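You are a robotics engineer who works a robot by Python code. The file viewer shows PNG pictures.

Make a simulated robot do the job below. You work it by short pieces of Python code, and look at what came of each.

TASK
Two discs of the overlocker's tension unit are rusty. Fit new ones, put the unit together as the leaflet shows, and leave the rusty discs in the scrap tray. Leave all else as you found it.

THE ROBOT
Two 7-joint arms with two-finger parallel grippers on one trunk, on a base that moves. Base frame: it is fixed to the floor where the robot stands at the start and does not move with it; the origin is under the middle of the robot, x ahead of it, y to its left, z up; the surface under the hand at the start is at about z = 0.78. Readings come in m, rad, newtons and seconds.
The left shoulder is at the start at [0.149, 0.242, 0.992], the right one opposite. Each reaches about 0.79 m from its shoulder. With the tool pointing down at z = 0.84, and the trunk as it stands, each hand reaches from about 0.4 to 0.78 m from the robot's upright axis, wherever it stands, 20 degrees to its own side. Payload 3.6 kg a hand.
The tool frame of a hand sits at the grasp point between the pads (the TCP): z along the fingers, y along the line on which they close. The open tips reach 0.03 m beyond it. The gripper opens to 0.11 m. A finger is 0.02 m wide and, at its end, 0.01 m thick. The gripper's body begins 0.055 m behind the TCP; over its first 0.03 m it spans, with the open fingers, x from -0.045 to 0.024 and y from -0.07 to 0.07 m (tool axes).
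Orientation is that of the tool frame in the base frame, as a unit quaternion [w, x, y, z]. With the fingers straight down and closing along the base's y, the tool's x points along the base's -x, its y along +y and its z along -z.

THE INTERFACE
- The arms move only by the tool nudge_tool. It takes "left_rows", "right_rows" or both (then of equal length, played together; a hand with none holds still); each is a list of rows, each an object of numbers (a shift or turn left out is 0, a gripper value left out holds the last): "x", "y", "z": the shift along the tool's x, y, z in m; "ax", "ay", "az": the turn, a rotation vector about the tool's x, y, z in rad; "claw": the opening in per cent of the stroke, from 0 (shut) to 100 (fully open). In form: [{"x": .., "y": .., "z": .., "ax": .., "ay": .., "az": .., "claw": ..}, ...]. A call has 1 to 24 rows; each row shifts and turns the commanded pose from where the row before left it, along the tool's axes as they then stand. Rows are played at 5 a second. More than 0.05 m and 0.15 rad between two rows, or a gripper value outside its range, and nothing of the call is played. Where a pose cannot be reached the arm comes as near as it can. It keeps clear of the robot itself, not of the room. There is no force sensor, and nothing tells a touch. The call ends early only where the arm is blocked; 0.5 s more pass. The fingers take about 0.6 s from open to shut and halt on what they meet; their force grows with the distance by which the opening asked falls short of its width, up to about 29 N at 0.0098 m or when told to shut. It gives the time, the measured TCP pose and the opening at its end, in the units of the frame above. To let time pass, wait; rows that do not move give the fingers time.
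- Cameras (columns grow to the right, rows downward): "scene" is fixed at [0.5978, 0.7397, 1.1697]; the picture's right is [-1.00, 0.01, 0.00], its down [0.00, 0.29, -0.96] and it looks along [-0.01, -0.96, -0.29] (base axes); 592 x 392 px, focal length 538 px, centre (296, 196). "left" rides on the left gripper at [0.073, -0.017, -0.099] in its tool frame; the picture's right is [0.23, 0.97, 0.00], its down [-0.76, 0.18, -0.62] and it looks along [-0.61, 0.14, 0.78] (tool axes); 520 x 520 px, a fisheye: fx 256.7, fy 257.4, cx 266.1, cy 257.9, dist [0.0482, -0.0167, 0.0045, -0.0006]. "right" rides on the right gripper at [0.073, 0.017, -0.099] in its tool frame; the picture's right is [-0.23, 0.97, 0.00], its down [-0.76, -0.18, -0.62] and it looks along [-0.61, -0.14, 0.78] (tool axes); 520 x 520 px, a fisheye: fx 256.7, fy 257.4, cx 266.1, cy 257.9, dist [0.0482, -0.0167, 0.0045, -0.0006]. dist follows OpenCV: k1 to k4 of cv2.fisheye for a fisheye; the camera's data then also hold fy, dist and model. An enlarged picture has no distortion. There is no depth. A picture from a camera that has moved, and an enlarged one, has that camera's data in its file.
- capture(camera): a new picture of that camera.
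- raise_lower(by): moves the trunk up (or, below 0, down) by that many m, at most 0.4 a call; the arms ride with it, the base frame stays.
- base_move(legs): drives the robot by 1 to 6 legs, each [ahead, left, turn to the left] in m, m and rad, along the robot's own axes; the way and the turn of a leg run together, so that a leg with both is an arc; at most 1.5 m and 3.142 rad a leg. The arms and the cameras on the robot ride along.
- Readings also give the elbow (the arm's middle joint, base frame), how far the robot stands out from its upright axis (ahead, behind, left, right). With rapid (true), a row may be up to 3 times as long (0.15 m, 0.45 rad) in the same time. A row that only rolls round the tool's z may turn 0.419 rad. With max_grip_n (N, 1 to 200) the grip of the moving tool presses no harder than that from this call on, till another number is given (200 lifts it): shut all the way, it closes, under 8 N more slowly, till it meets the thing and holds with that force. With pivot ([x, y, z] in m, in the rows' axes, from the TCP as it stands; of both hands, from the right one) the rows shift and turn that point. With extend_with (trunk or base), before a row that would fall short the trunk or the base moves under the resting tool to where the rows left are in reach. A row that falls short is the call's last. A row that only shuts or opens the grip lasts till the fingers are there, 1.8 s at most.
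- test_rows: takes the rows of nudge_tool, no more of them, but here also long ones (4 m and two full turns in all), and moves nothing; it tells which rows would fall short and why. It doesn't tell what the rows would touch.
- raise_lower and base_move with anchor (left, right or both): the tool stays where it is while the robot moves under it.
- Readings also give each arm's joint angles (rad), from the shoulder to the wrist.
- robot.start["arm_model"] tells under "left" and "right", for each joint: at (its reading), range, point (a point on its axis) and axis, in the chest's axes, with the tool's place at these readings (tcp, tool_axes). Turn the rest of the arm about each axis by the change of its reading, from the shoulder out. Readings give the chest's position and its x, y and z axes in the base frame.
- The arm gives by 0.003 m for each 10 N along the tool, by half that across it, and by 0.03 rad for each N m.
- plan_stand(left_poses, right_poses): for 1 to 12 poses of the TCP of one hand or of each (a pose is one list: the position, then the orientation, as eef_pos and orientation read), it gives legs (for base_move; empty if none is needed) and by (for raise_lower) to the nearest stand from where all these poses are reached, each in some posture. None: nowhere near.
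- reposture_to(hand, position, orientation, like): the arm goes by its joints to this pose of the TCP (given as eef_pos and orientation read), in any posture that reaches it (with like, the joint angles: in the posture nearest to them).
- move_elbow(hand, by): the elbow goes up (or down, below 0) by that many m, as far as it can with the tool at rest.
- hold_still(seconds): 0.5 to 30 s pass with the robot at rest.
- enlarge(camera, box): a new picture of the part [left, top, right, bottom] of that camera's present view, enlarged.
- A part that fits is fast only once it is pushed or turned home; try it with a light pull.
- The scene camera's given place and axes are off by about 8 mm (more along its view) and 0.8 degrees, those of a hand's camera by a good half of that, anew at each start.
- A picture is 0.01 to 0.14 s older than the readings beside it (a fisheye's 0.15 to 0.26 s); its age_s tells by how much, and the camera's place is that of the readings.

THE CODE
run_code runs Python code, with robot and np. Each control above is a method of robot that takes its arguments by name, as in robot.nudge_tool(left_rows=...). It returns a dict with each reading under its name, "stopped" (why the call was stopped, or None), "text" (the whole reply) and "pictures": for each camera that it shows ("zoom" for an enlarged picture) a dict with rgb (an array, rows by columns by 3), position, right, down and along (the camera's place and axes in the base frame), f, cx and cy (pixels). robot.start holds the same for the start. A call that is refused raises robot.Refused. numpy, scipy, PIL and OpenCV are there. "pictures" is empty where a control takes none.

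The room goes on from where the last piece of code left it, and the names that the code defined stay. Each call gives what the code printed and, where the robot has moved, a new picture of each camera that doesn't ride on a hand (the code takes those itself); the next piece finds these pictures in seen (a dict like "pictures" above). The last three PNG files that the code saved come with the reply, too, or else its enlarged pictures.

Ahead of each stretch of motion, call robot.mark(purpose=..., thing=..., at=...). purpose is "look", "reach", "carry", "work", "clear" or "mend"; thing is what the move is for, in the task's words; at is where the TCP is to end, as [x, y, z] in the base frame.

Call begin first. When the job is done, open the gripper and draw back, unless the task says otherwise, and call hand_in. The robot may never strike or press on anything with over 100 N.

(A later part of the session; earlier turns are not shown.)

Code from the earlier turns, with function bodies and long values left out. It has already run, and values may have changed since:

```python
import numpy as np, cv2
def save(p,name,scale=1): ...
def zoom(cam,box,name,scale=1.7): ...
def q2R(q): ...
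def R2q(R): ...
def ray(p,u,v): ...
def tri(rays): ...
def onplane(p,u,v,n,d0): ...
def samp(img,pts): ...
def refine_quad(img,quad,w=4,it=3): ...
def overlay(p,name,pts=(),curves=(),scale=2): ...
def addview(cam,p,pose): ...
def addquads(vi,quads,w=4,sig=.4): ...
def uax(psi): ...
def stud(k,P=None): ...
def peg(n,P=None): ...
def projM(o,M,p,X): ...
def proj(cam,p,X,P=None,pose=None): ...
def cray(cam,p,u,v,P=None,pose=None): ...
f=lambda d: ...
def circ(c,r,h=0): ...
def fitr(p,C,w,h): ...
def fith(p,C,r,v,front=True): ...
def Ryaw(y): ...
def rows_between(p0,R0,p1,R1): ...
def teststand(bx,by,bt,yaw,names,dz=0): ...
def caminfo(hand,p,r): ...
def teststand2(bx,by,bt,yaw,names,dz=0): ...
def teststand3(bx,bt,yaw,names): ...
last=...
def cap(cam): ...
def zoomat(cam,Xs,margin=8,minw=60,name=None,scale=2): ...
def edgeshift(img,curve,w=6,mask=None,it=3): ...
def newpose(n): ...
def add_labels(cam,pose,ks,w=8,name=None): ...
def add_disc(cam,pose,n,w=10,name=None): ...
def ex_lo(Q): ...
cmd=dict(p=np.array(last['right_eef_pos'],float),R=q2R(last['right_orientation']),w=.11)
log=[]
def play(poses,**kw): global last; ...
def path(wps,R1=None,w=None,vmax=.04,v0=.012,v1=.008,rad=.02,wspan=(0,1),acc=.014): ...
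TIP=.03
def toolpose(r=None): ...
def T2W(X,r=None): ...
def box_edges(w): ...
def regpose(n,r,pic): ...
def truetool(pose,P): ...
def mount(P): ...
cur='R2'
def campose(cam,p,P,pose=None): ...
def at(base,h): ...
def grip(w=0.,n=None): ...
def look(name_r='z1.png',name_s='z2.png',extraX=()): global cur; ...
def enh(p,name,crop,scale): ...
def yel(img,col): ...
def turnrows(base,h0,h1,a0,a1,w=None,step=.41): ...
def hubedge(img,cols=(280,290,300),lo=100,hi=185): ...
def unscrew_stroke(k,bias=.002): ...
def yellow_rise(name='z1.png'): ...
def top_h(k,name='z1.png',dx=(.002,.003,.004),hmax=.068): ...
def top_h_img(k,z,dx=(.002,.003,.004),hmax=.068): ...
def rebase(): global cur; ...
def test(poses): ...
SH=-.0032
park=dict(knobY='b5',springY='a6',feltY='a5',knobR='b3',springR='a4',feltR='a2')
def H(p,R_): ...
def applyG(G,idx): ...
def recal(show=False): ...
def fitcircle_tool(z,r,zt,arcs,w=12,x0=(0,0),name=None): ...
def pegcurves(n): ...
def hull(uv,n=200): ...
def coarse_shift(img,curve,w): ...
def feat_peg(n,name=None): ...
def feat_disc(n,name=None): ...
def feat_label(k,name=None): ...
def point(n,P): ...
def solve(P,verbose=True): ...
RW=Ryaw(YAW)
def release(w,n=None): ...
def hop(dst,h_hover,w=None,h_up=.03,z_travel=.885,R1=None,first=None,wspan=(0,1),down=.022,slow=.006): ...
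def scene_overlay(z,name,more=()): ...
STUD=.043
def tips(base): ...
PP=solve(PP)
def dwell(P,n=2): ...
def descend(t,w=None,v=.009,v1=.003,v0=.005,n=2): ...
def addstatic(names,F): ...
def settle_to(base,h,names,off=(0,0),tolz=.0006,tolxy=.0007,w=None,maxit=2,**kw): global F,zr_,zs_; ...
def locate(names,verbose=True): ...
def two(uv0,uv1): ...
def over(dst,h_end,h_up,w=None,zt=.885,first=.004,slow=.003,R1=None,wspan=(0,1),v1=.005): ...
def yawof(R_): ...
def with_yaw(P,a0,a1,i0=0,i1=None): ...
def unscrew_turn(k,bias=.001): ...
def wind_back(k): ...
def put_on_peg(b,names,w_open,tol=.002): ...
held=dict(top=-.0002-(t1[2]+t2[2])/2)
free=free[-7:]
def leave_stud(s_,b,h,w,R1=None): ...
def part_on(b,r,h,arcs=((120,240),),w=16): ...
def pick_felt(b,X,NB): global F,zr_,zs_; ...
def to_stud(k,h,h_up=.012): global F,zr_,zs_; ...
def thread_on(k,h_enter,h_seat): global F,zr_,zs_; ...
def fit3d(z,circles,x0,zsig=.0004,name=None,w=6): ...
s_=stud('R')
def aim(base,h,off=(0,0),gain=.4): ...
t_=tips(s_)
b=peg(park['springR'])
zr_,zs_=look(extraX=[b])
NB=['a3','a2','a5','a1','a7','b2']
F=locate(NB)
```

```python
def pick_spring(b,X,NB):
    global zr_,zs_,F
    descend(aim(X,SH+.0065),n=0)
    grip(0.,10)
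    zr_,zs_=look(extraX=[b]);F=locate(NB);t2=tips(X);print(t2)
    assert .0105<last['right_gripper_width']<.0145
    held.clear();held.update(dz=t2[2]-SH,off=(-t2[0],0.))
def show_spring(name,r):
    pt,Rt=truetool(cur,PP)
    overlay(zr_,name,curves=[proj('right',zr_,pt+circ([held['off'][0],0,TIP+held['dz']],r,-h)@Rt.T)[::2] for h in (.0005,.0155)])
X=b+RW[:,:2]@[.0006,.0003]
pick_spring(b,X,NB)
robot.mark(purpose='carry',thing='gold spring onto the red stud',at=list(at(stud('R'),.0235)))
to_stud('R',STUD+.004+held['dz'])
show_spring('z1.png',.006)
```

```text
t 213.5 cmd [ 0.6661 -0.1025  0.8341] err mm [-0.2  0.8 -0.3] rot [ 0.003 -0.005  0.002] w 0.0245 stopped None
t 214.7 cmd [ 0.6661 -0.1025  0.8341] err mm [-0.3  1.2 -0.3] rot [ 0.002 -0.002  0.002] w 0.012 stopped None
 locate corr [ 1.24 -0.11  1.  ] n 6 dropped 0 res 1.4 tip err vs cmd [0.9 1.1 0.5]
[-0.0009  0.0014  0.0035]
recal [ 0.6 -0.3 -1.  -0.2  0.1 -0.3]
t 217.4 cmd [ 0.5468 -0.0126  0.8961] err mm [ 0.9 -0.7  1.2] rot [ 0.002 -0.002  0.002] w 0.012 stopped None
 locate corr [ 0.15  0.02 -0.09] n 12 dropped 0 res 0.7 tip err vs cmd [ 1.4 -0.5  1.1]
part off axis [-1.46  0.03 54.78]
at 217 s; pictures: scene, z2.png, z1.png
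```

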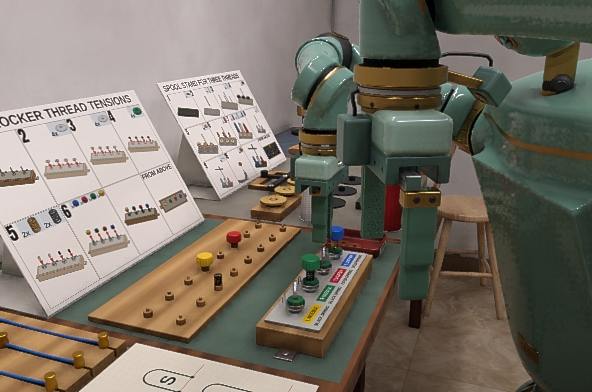

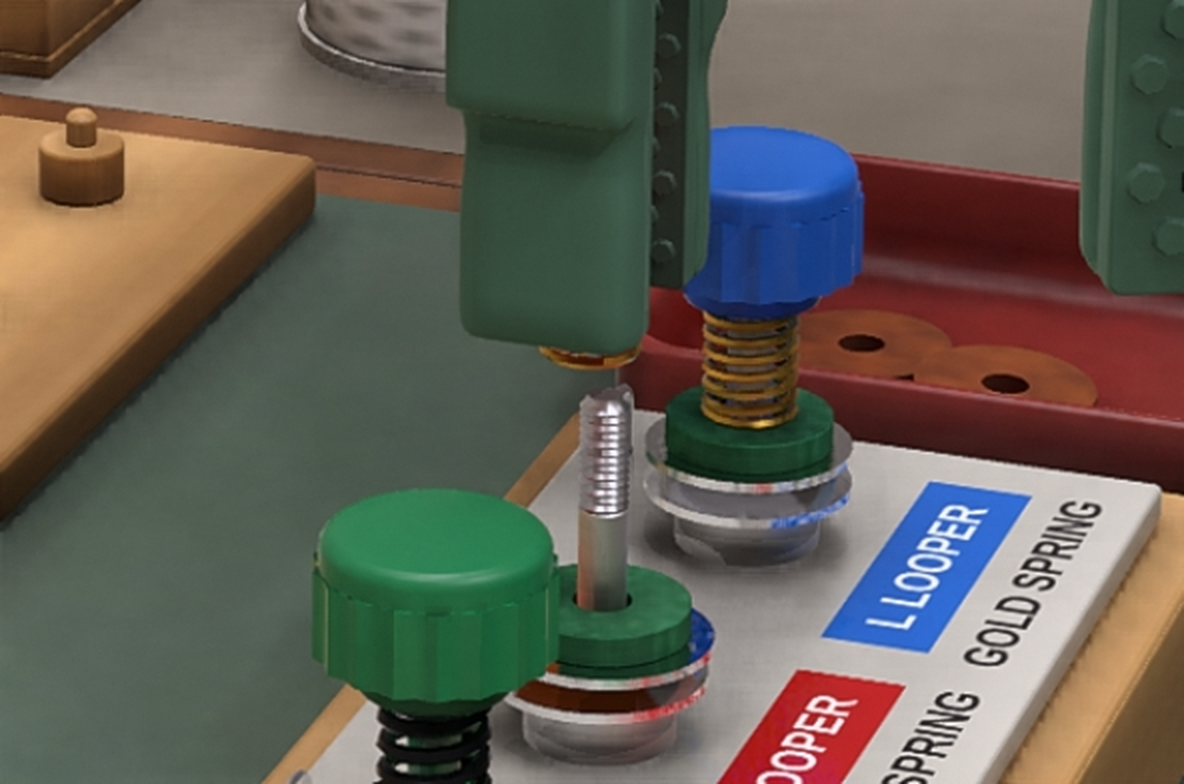

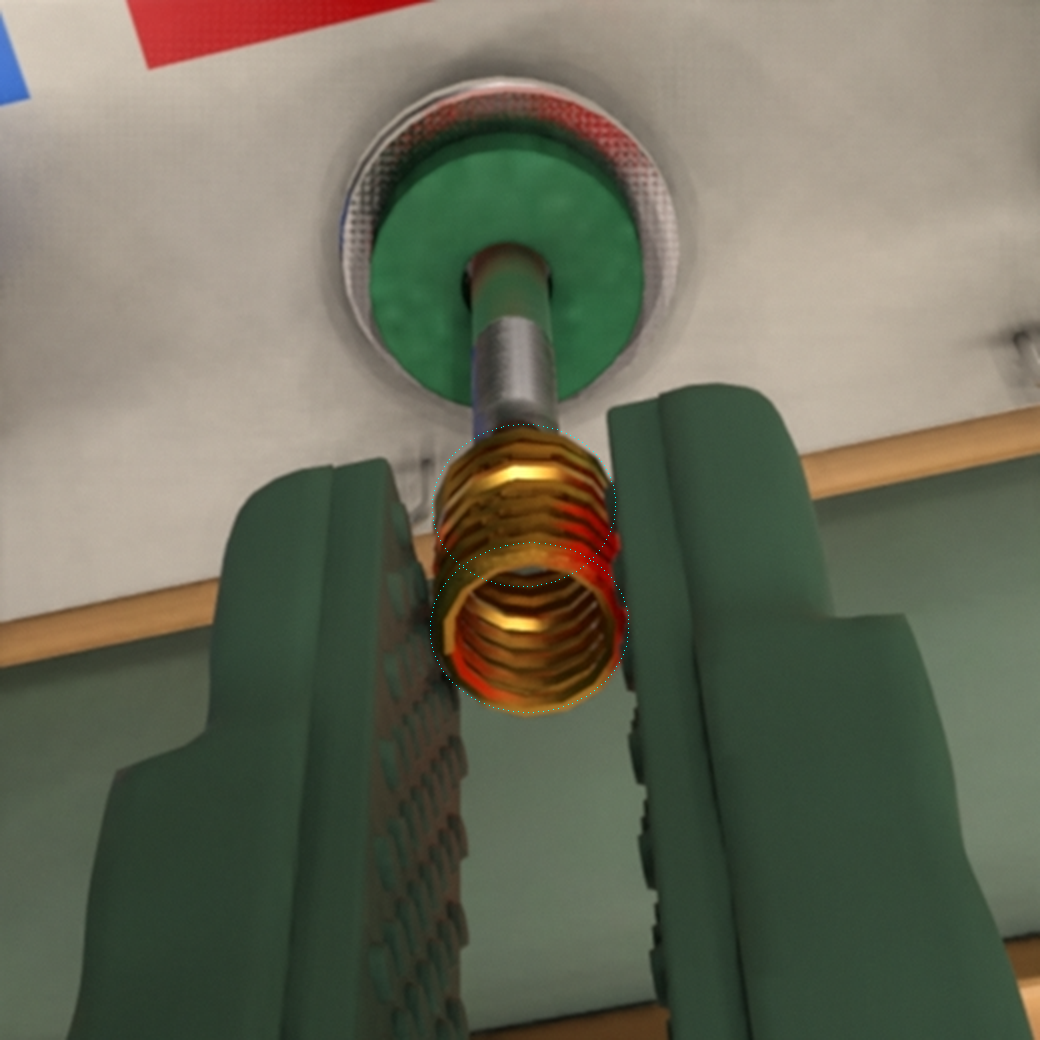

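```python
held['off']=(.0007,0)
t_=thread_on('R',.040+held['dz'],.0173+held['dz'])
show_spring('z3.png',.006)
```

```text
t 219.2 cmd [ 0.5462 -0.0122  0.8655] err mm [-0.6 -0.   1.1] rot [ 0.002 -0.002  0.002] w 0.012 stopped None
 locate corr [-0.17 -0.13  1.11] n 12 dropped 0 res 0.8 tip err vs cmd [-0.6  0.   1.9]
tips [ 0.0003 -0.      0.0249] seat 0.023951609711267564
at 219 s; pictures: scene, z1.png, z2.png, z3.png
```

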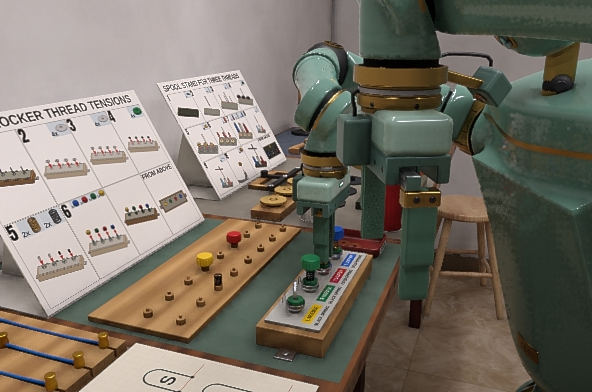

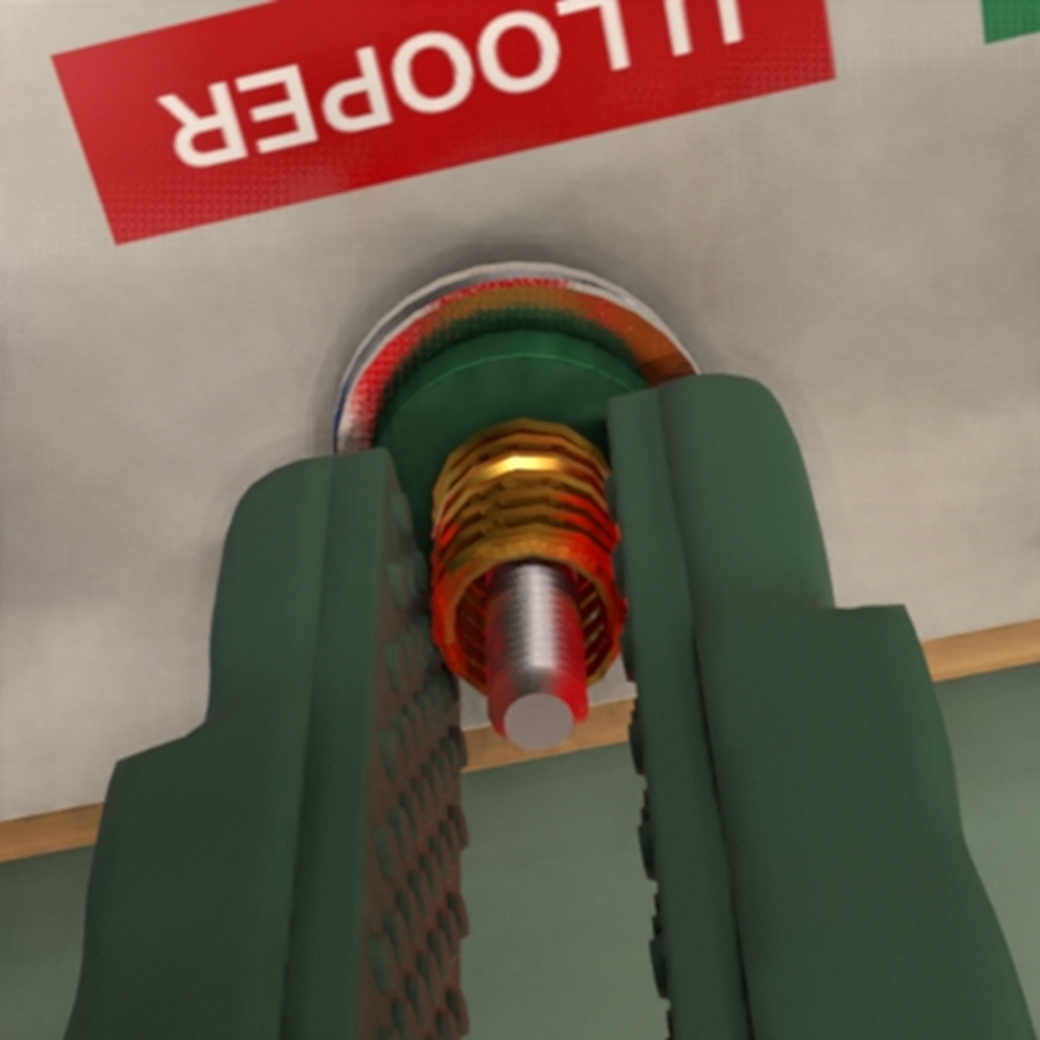

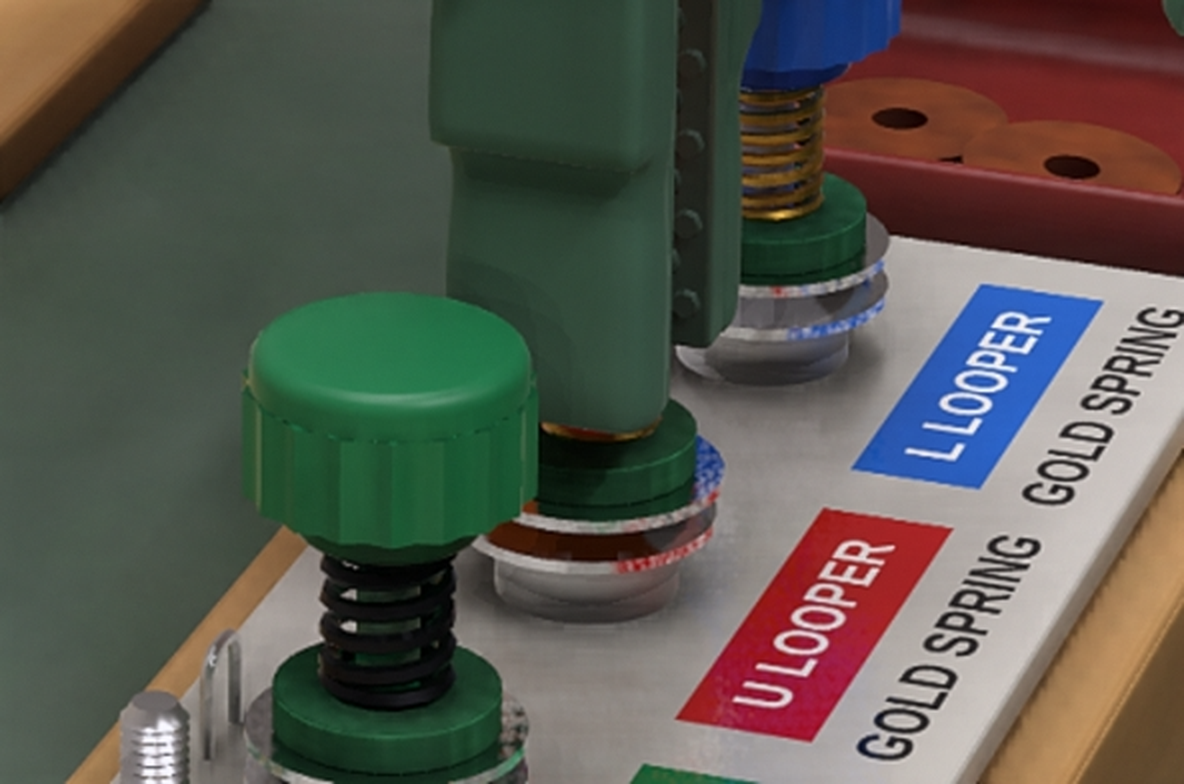

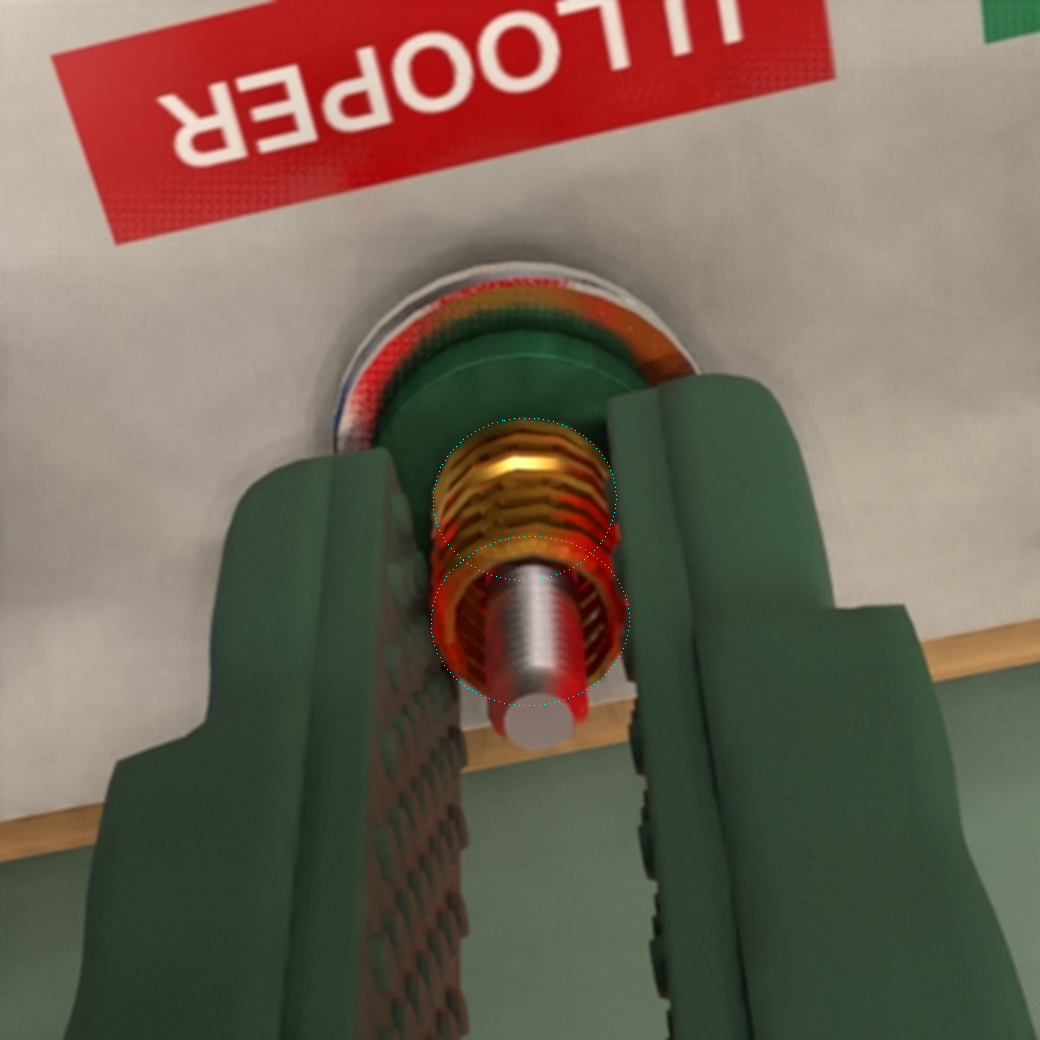

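```python
robot.mark(purpose='clear',thing='gold spring on the red stud',at=cmd['p'].tolist())
release(.024)
b=peg(park['springY'])
robot.mark(purpose='reach',thing='black spring of the yellow stud',at=at(b,SH+.0065).tolist())
play(dwell(leave_stud(stud('R'),b,.017,.024)));free.append(len(log)-1)
zr_,zs_=look(extraX=[b]);NB=['a5','a4','a7','a8','b7','a3'];F=locate(NB)
print(tips(b))
X=part_on(b,.0063,SH+.016)
zoomat('scene',[stud('R')+[0,0,0],stud('R')+[0,0,.06]],margin=8,minw=80,name='z3.png')
```

```text
t 219.7 cmd [ 0.5462 -0.0122  0.8655] err mm [-0.1  0.2  1.5] rot [ 0.002 -0.002  0.002] w 0.0242 stopped None
t 222.4 cmd [ 0.7038 -0.006   0.8481] err mm [-0.9 -0.3  3. ] rot [ 0.002 -0.002  0.002] w 0.0242 stopped None
 locate corr [ 0.19  0.53 -0.08] n 6 dropped 0 res 1.6 tip err vs cmd [-0.8  0.3  2.9]
[0.0009 0.     0.0199]
 part off peg (tool axes) [0.05 0.08] -0.75 0.24
at 222 s; pictures: scene, z2.png, z1.png, z3.png
```

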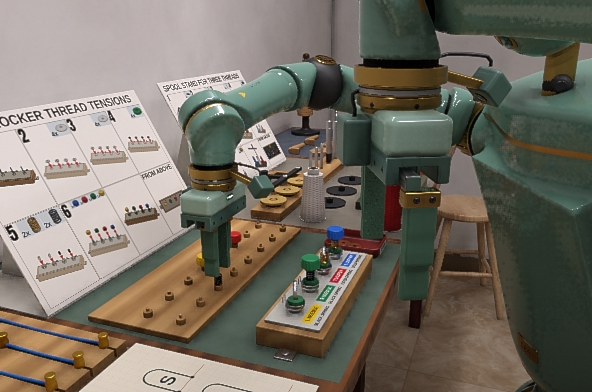

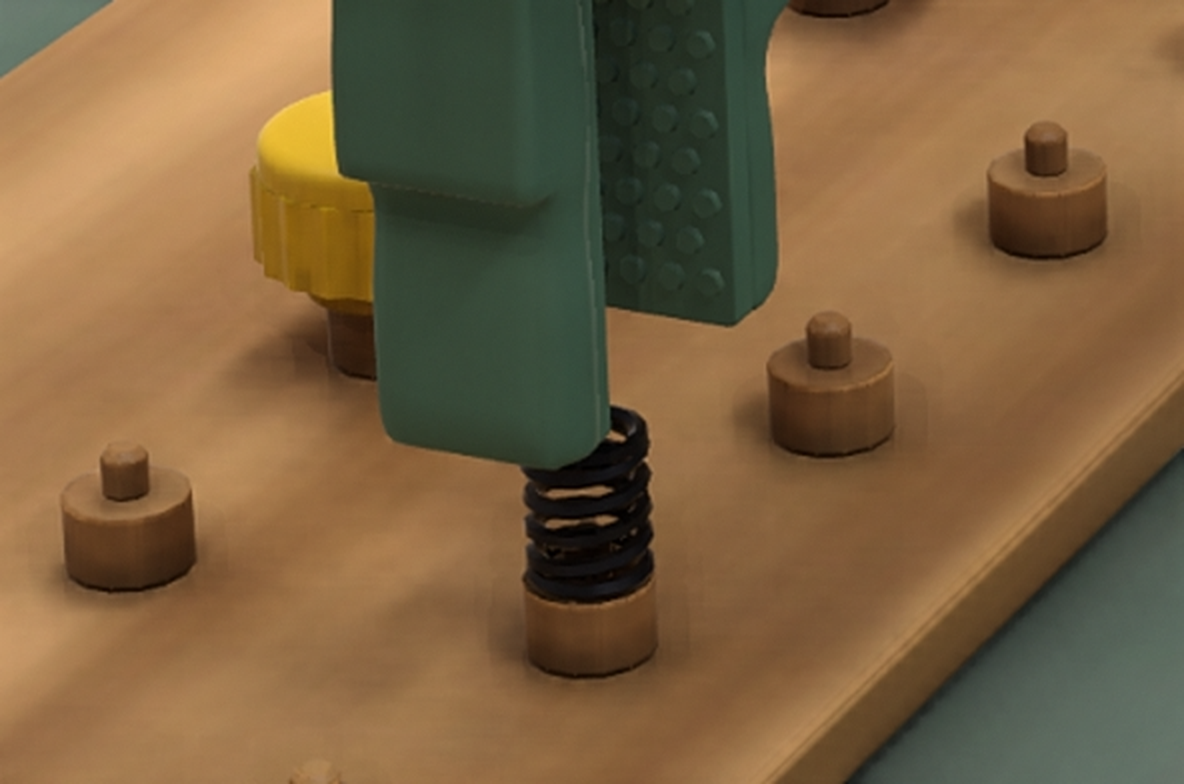

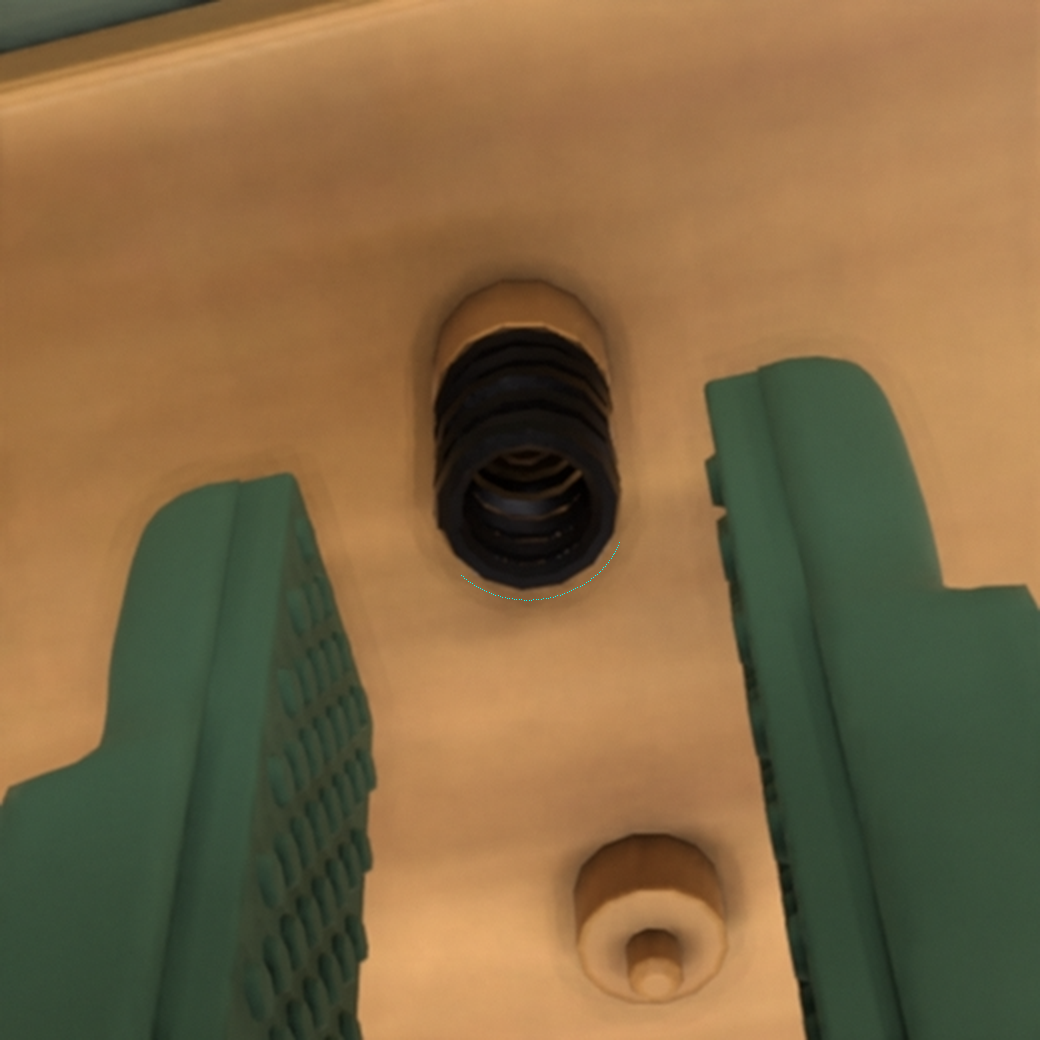

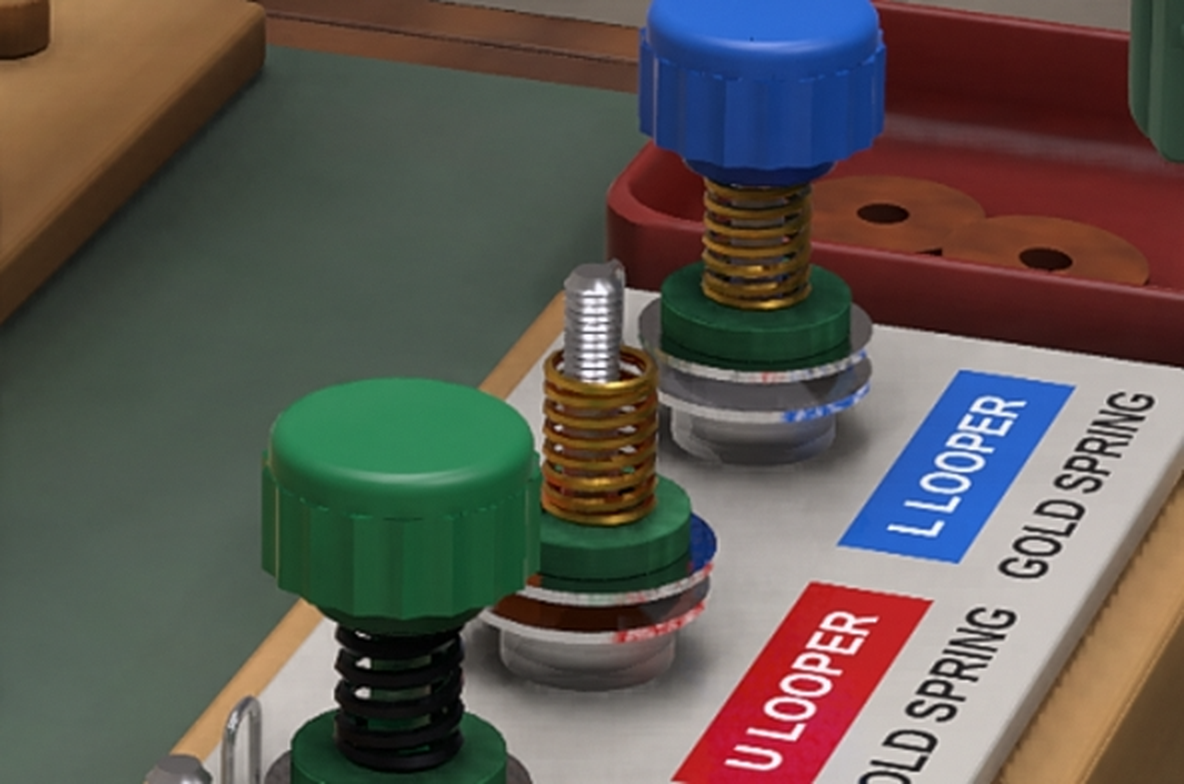

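```python
for r,h in ((.006,.0155),(.006,.0150)):
    X=part_on(b,r,SH+h,arcs=((80,280),),w=22)
overlay(zr_,'z1.png',curves=[proj('right',zr_,circ(X,.006,SH+.015))[::2],proj('right',zr_,circ(X,.006,SH+.001))[::2],proj('right',zr_,circ(b,.00635,SH))[::4]])
```

```text
part off peg (tool axes) [0.24 0.07] -0.12 0.28
 part off peg (tool axes) [-0.01  0.02] -0.09 0.27
at 222 s; pictures: z1.png
```

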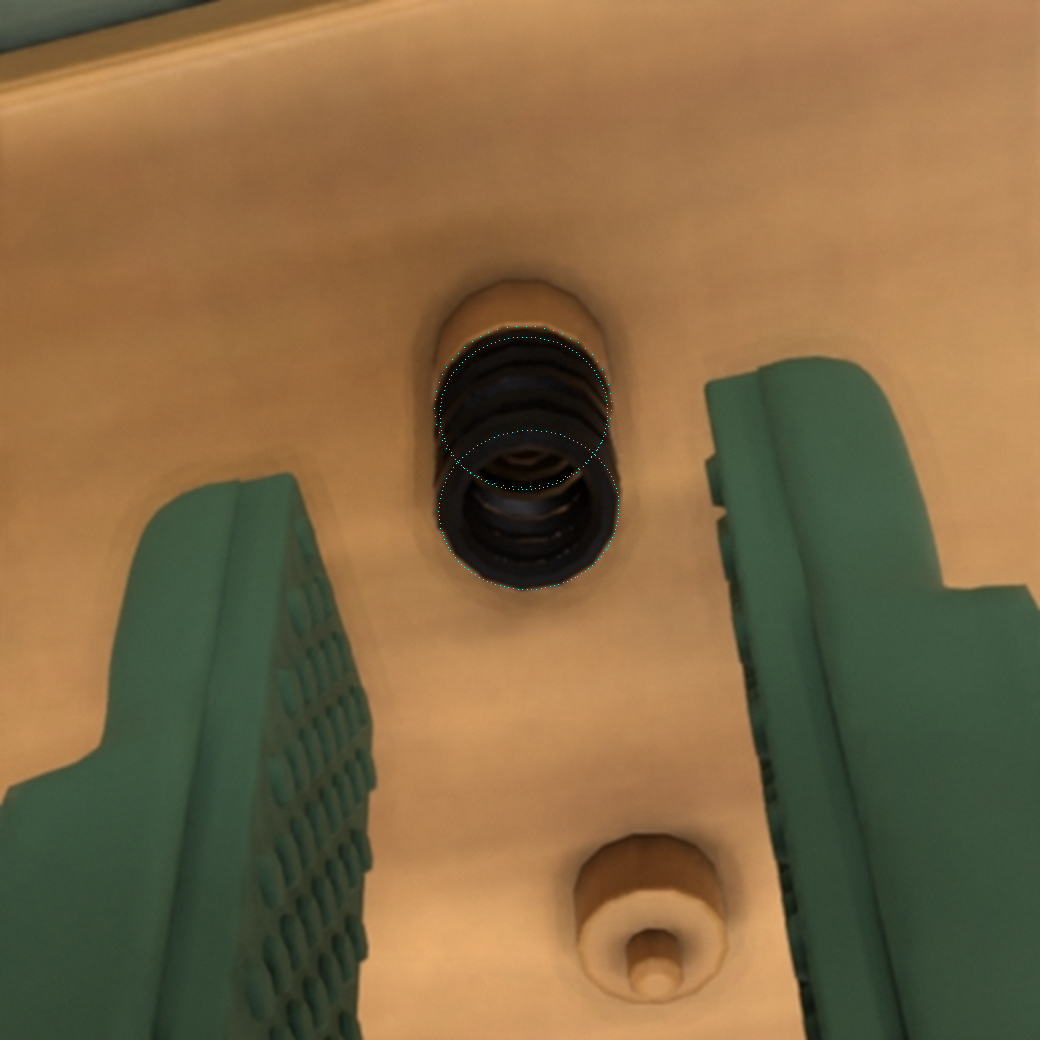

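```python
pick_spring(b,X,NB);print(held)
assert held['dz']<.0105
robot.mark(purpose='carry',thing='black spring to the yellow stud',at=at(stud('Y'),.0173+held['dz']).tolist())
to_stud('Y',STUD+.004+held['dz'])
show_spring('z1.png',.006)
```

```text
t 223.7 cmd [ 0.7044 -0.006   0.8325] err mm [0.2 1.8 0.7] rot [ 0.002 -0.002  0.002] w 0.0242 stopped None
t 224.8 cmd [ 0.7044 -0.006   0.8325] err mm [0.5 2.2 0.4] rot [0.    0.    0.002] w 0.0129 stopped None
 locate corr [-0.72 -0.31  1.35] n 6 dropped 0 res 1.7 tip err vs cmd [-0.2  1.7  1.6]
[0.0003 0.0017 0.003 ]
{'dz': np.float64(0.00615474569511156), 'off': (np.float64(-0.0003180695493875079), 0.0)}
recal [ 0.4 -0.7  0.4 -0.2 -0.1  0.3]
t 227.5 cmd [0.5891 0.0996 0.8956] err mm [-1.8  1.  -0. ] rot [-0.    -0.     0.002] w 0.0128 stopped None
 locate corr [-0.13 -0.12  0.11] n 12 dropped 0 res 0.8 tip err vs cmd [-1.9  0.9  0.2]
part off axis [ 2.09  0.19 53.33]
at 228 s; pictures: scene, z2.png, z1.png
```

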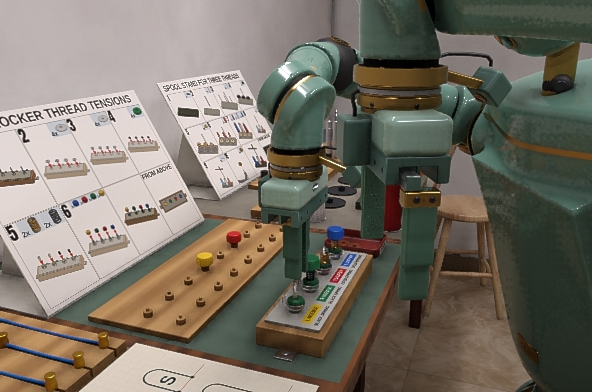

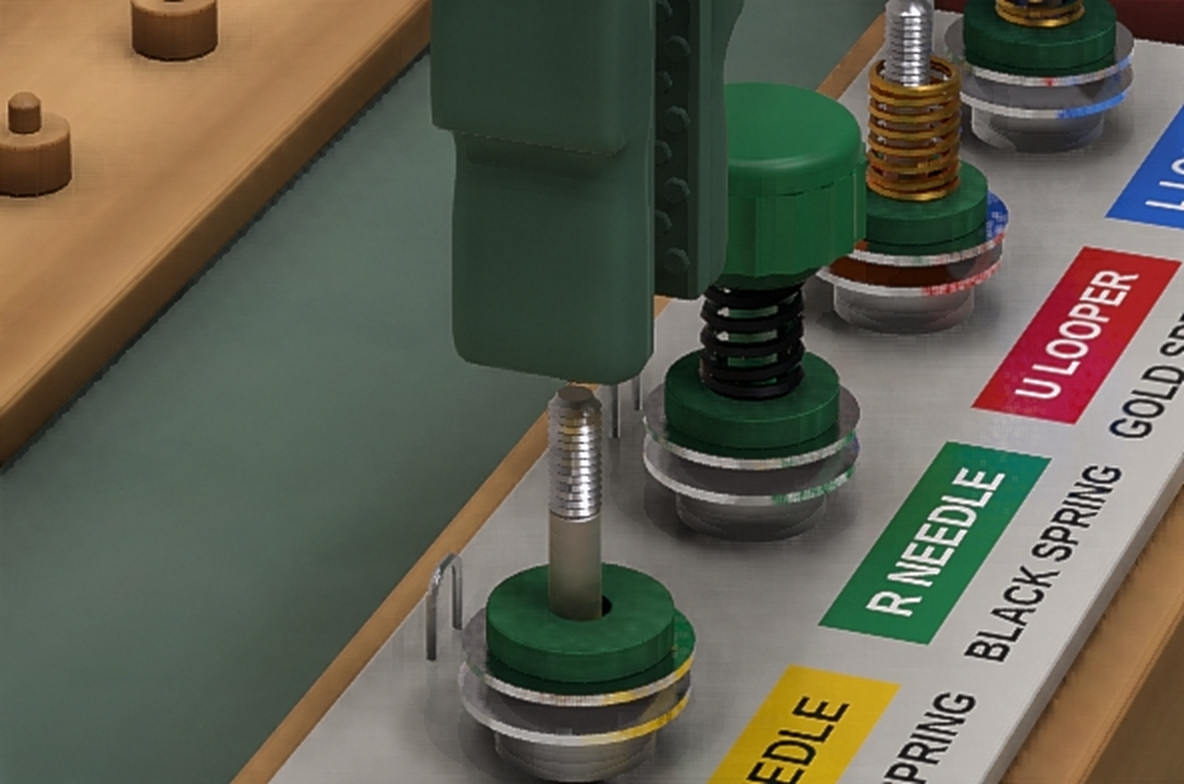

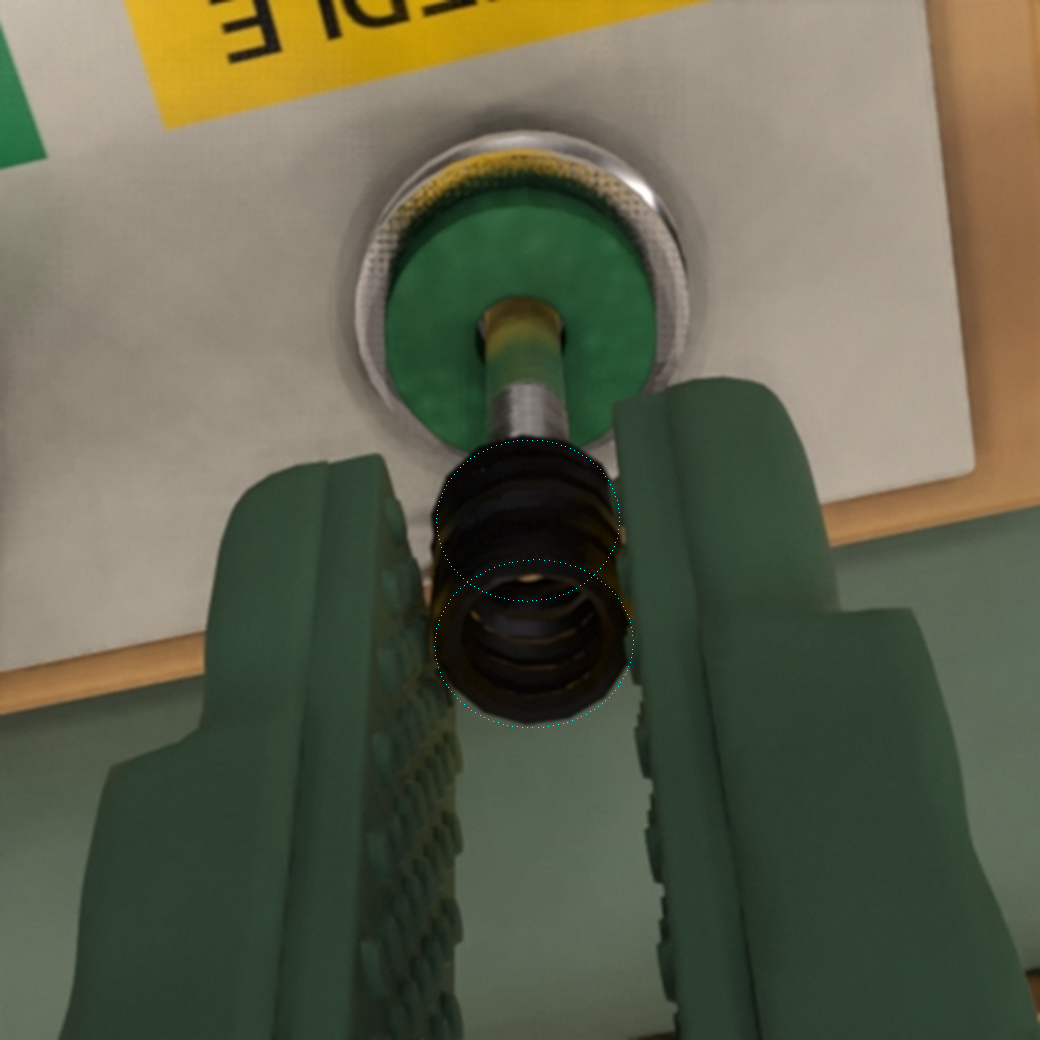

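```python
t_=thread_on('Y',.040+held['dz'],.0173+held['dz'])
show_spring('z1.png',.006)
```

```text
t 229.3 cmd [0.5901 0.0994 0.8656] err mm [-1.3 -0.9 -0.5] rot [0.    0.    0.002] w 0.0128 stopped None
 locate corr [0.18 1.49 1.35] n 8 dropped 0 res 0.7 tip err vs cmd [-1.   0.8  1.1]
tips [0.0006 0.0005 0.0242] seat 0.023454745695111558
at 229 s; pictures: scene, z2.png, z1.png
```

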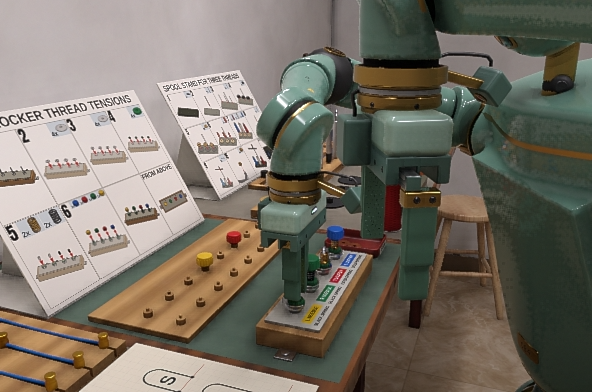

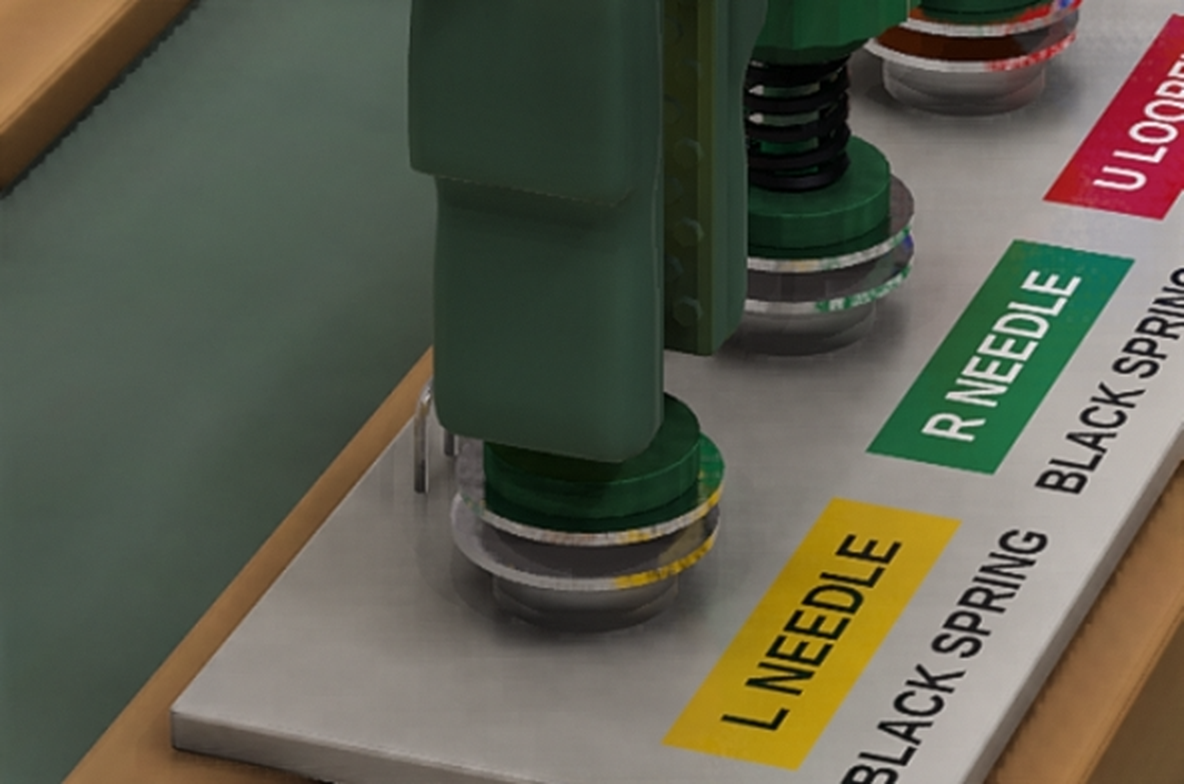

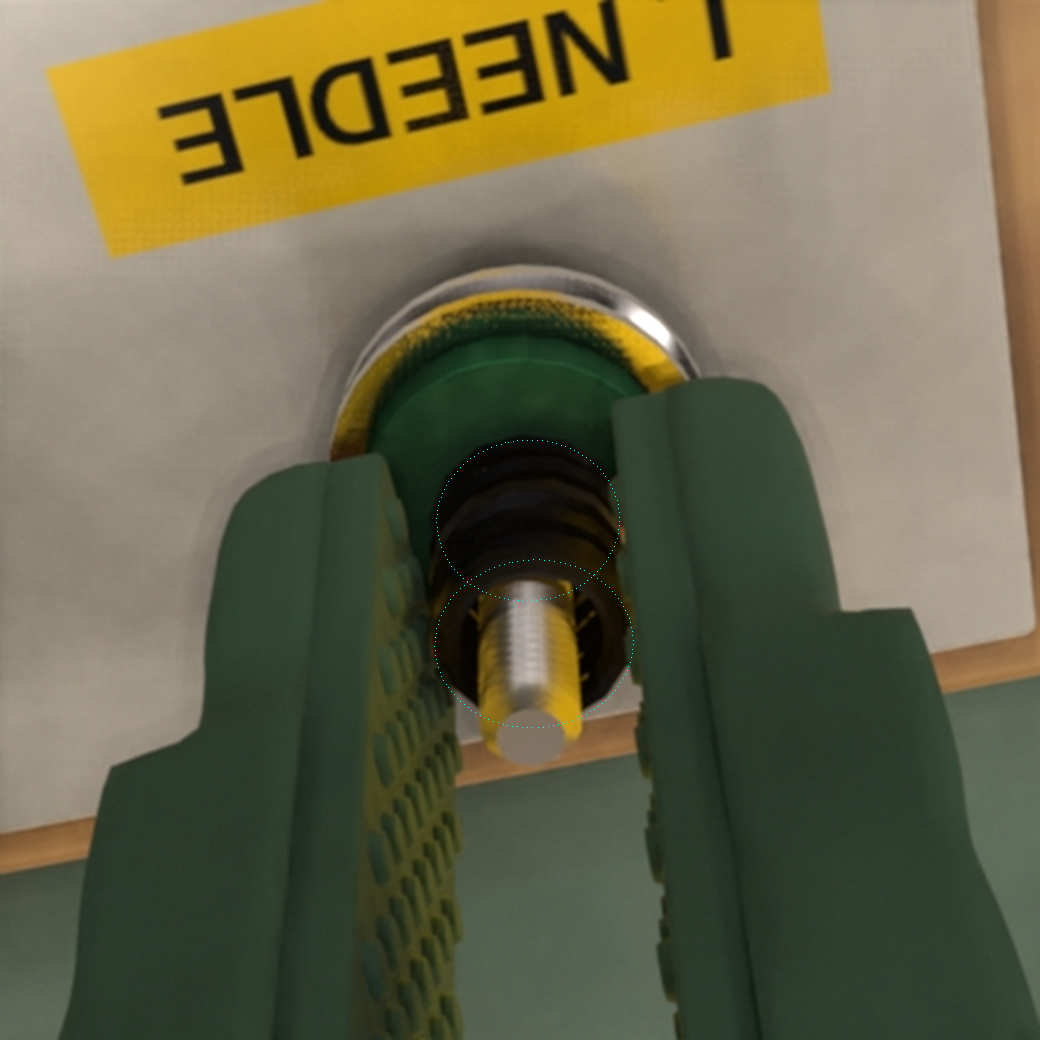

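```python
robot.mark(purpose='clear',thing='black spring on the yellow stud',at=cmd['p'].tolist())
release(.024)
b=peg(park['knobY'])
robot.mark(purpose='reach',thing='yellow knob',at=at(b,SH+.004).tolist())
play(dwell(leave_stud(stud('Y'),b,.019,.037)));free.append(len(log)-1)
zr_,zs_=look(extraX=[b]);NB=['a5','a4','a6','b6','b4','b7','a3'];F=locate(NB)
print(tips(b))
X=part_on(b,.0126,SH+.016)
zoomat('scene',[stud('Y')+[0,0,0],stud('Y')+[0,0,.06]],margin=8,minw=80,name='z3.png')
```

```text
t 229.9 cmd [0.5901 0.0994 0.8656] err mm [-1.2  1.3  1.1] rot [-0.002  0.002 -0.   ] w 0.0237 stopped None
t 233.0 cmd [ 0.7334 -0.0734  0.8501] err mm [-0.1  1.6  0.8] rot [-0.002  0.002  0.004] w 0.0369 stopped None
 locate corr [ 0.8  -0.16  0.93] n 7 dropped 0 res 2.6 tip err vs cmd [0.8 1.5 1.4]
[-0.0002  0.0017  0.0204]
 part off peg (tool axes) [-1.21 -0.89] -0.03 0.17
at 233 s; pictures: scene, z2.png, z1.png, z3.png
```

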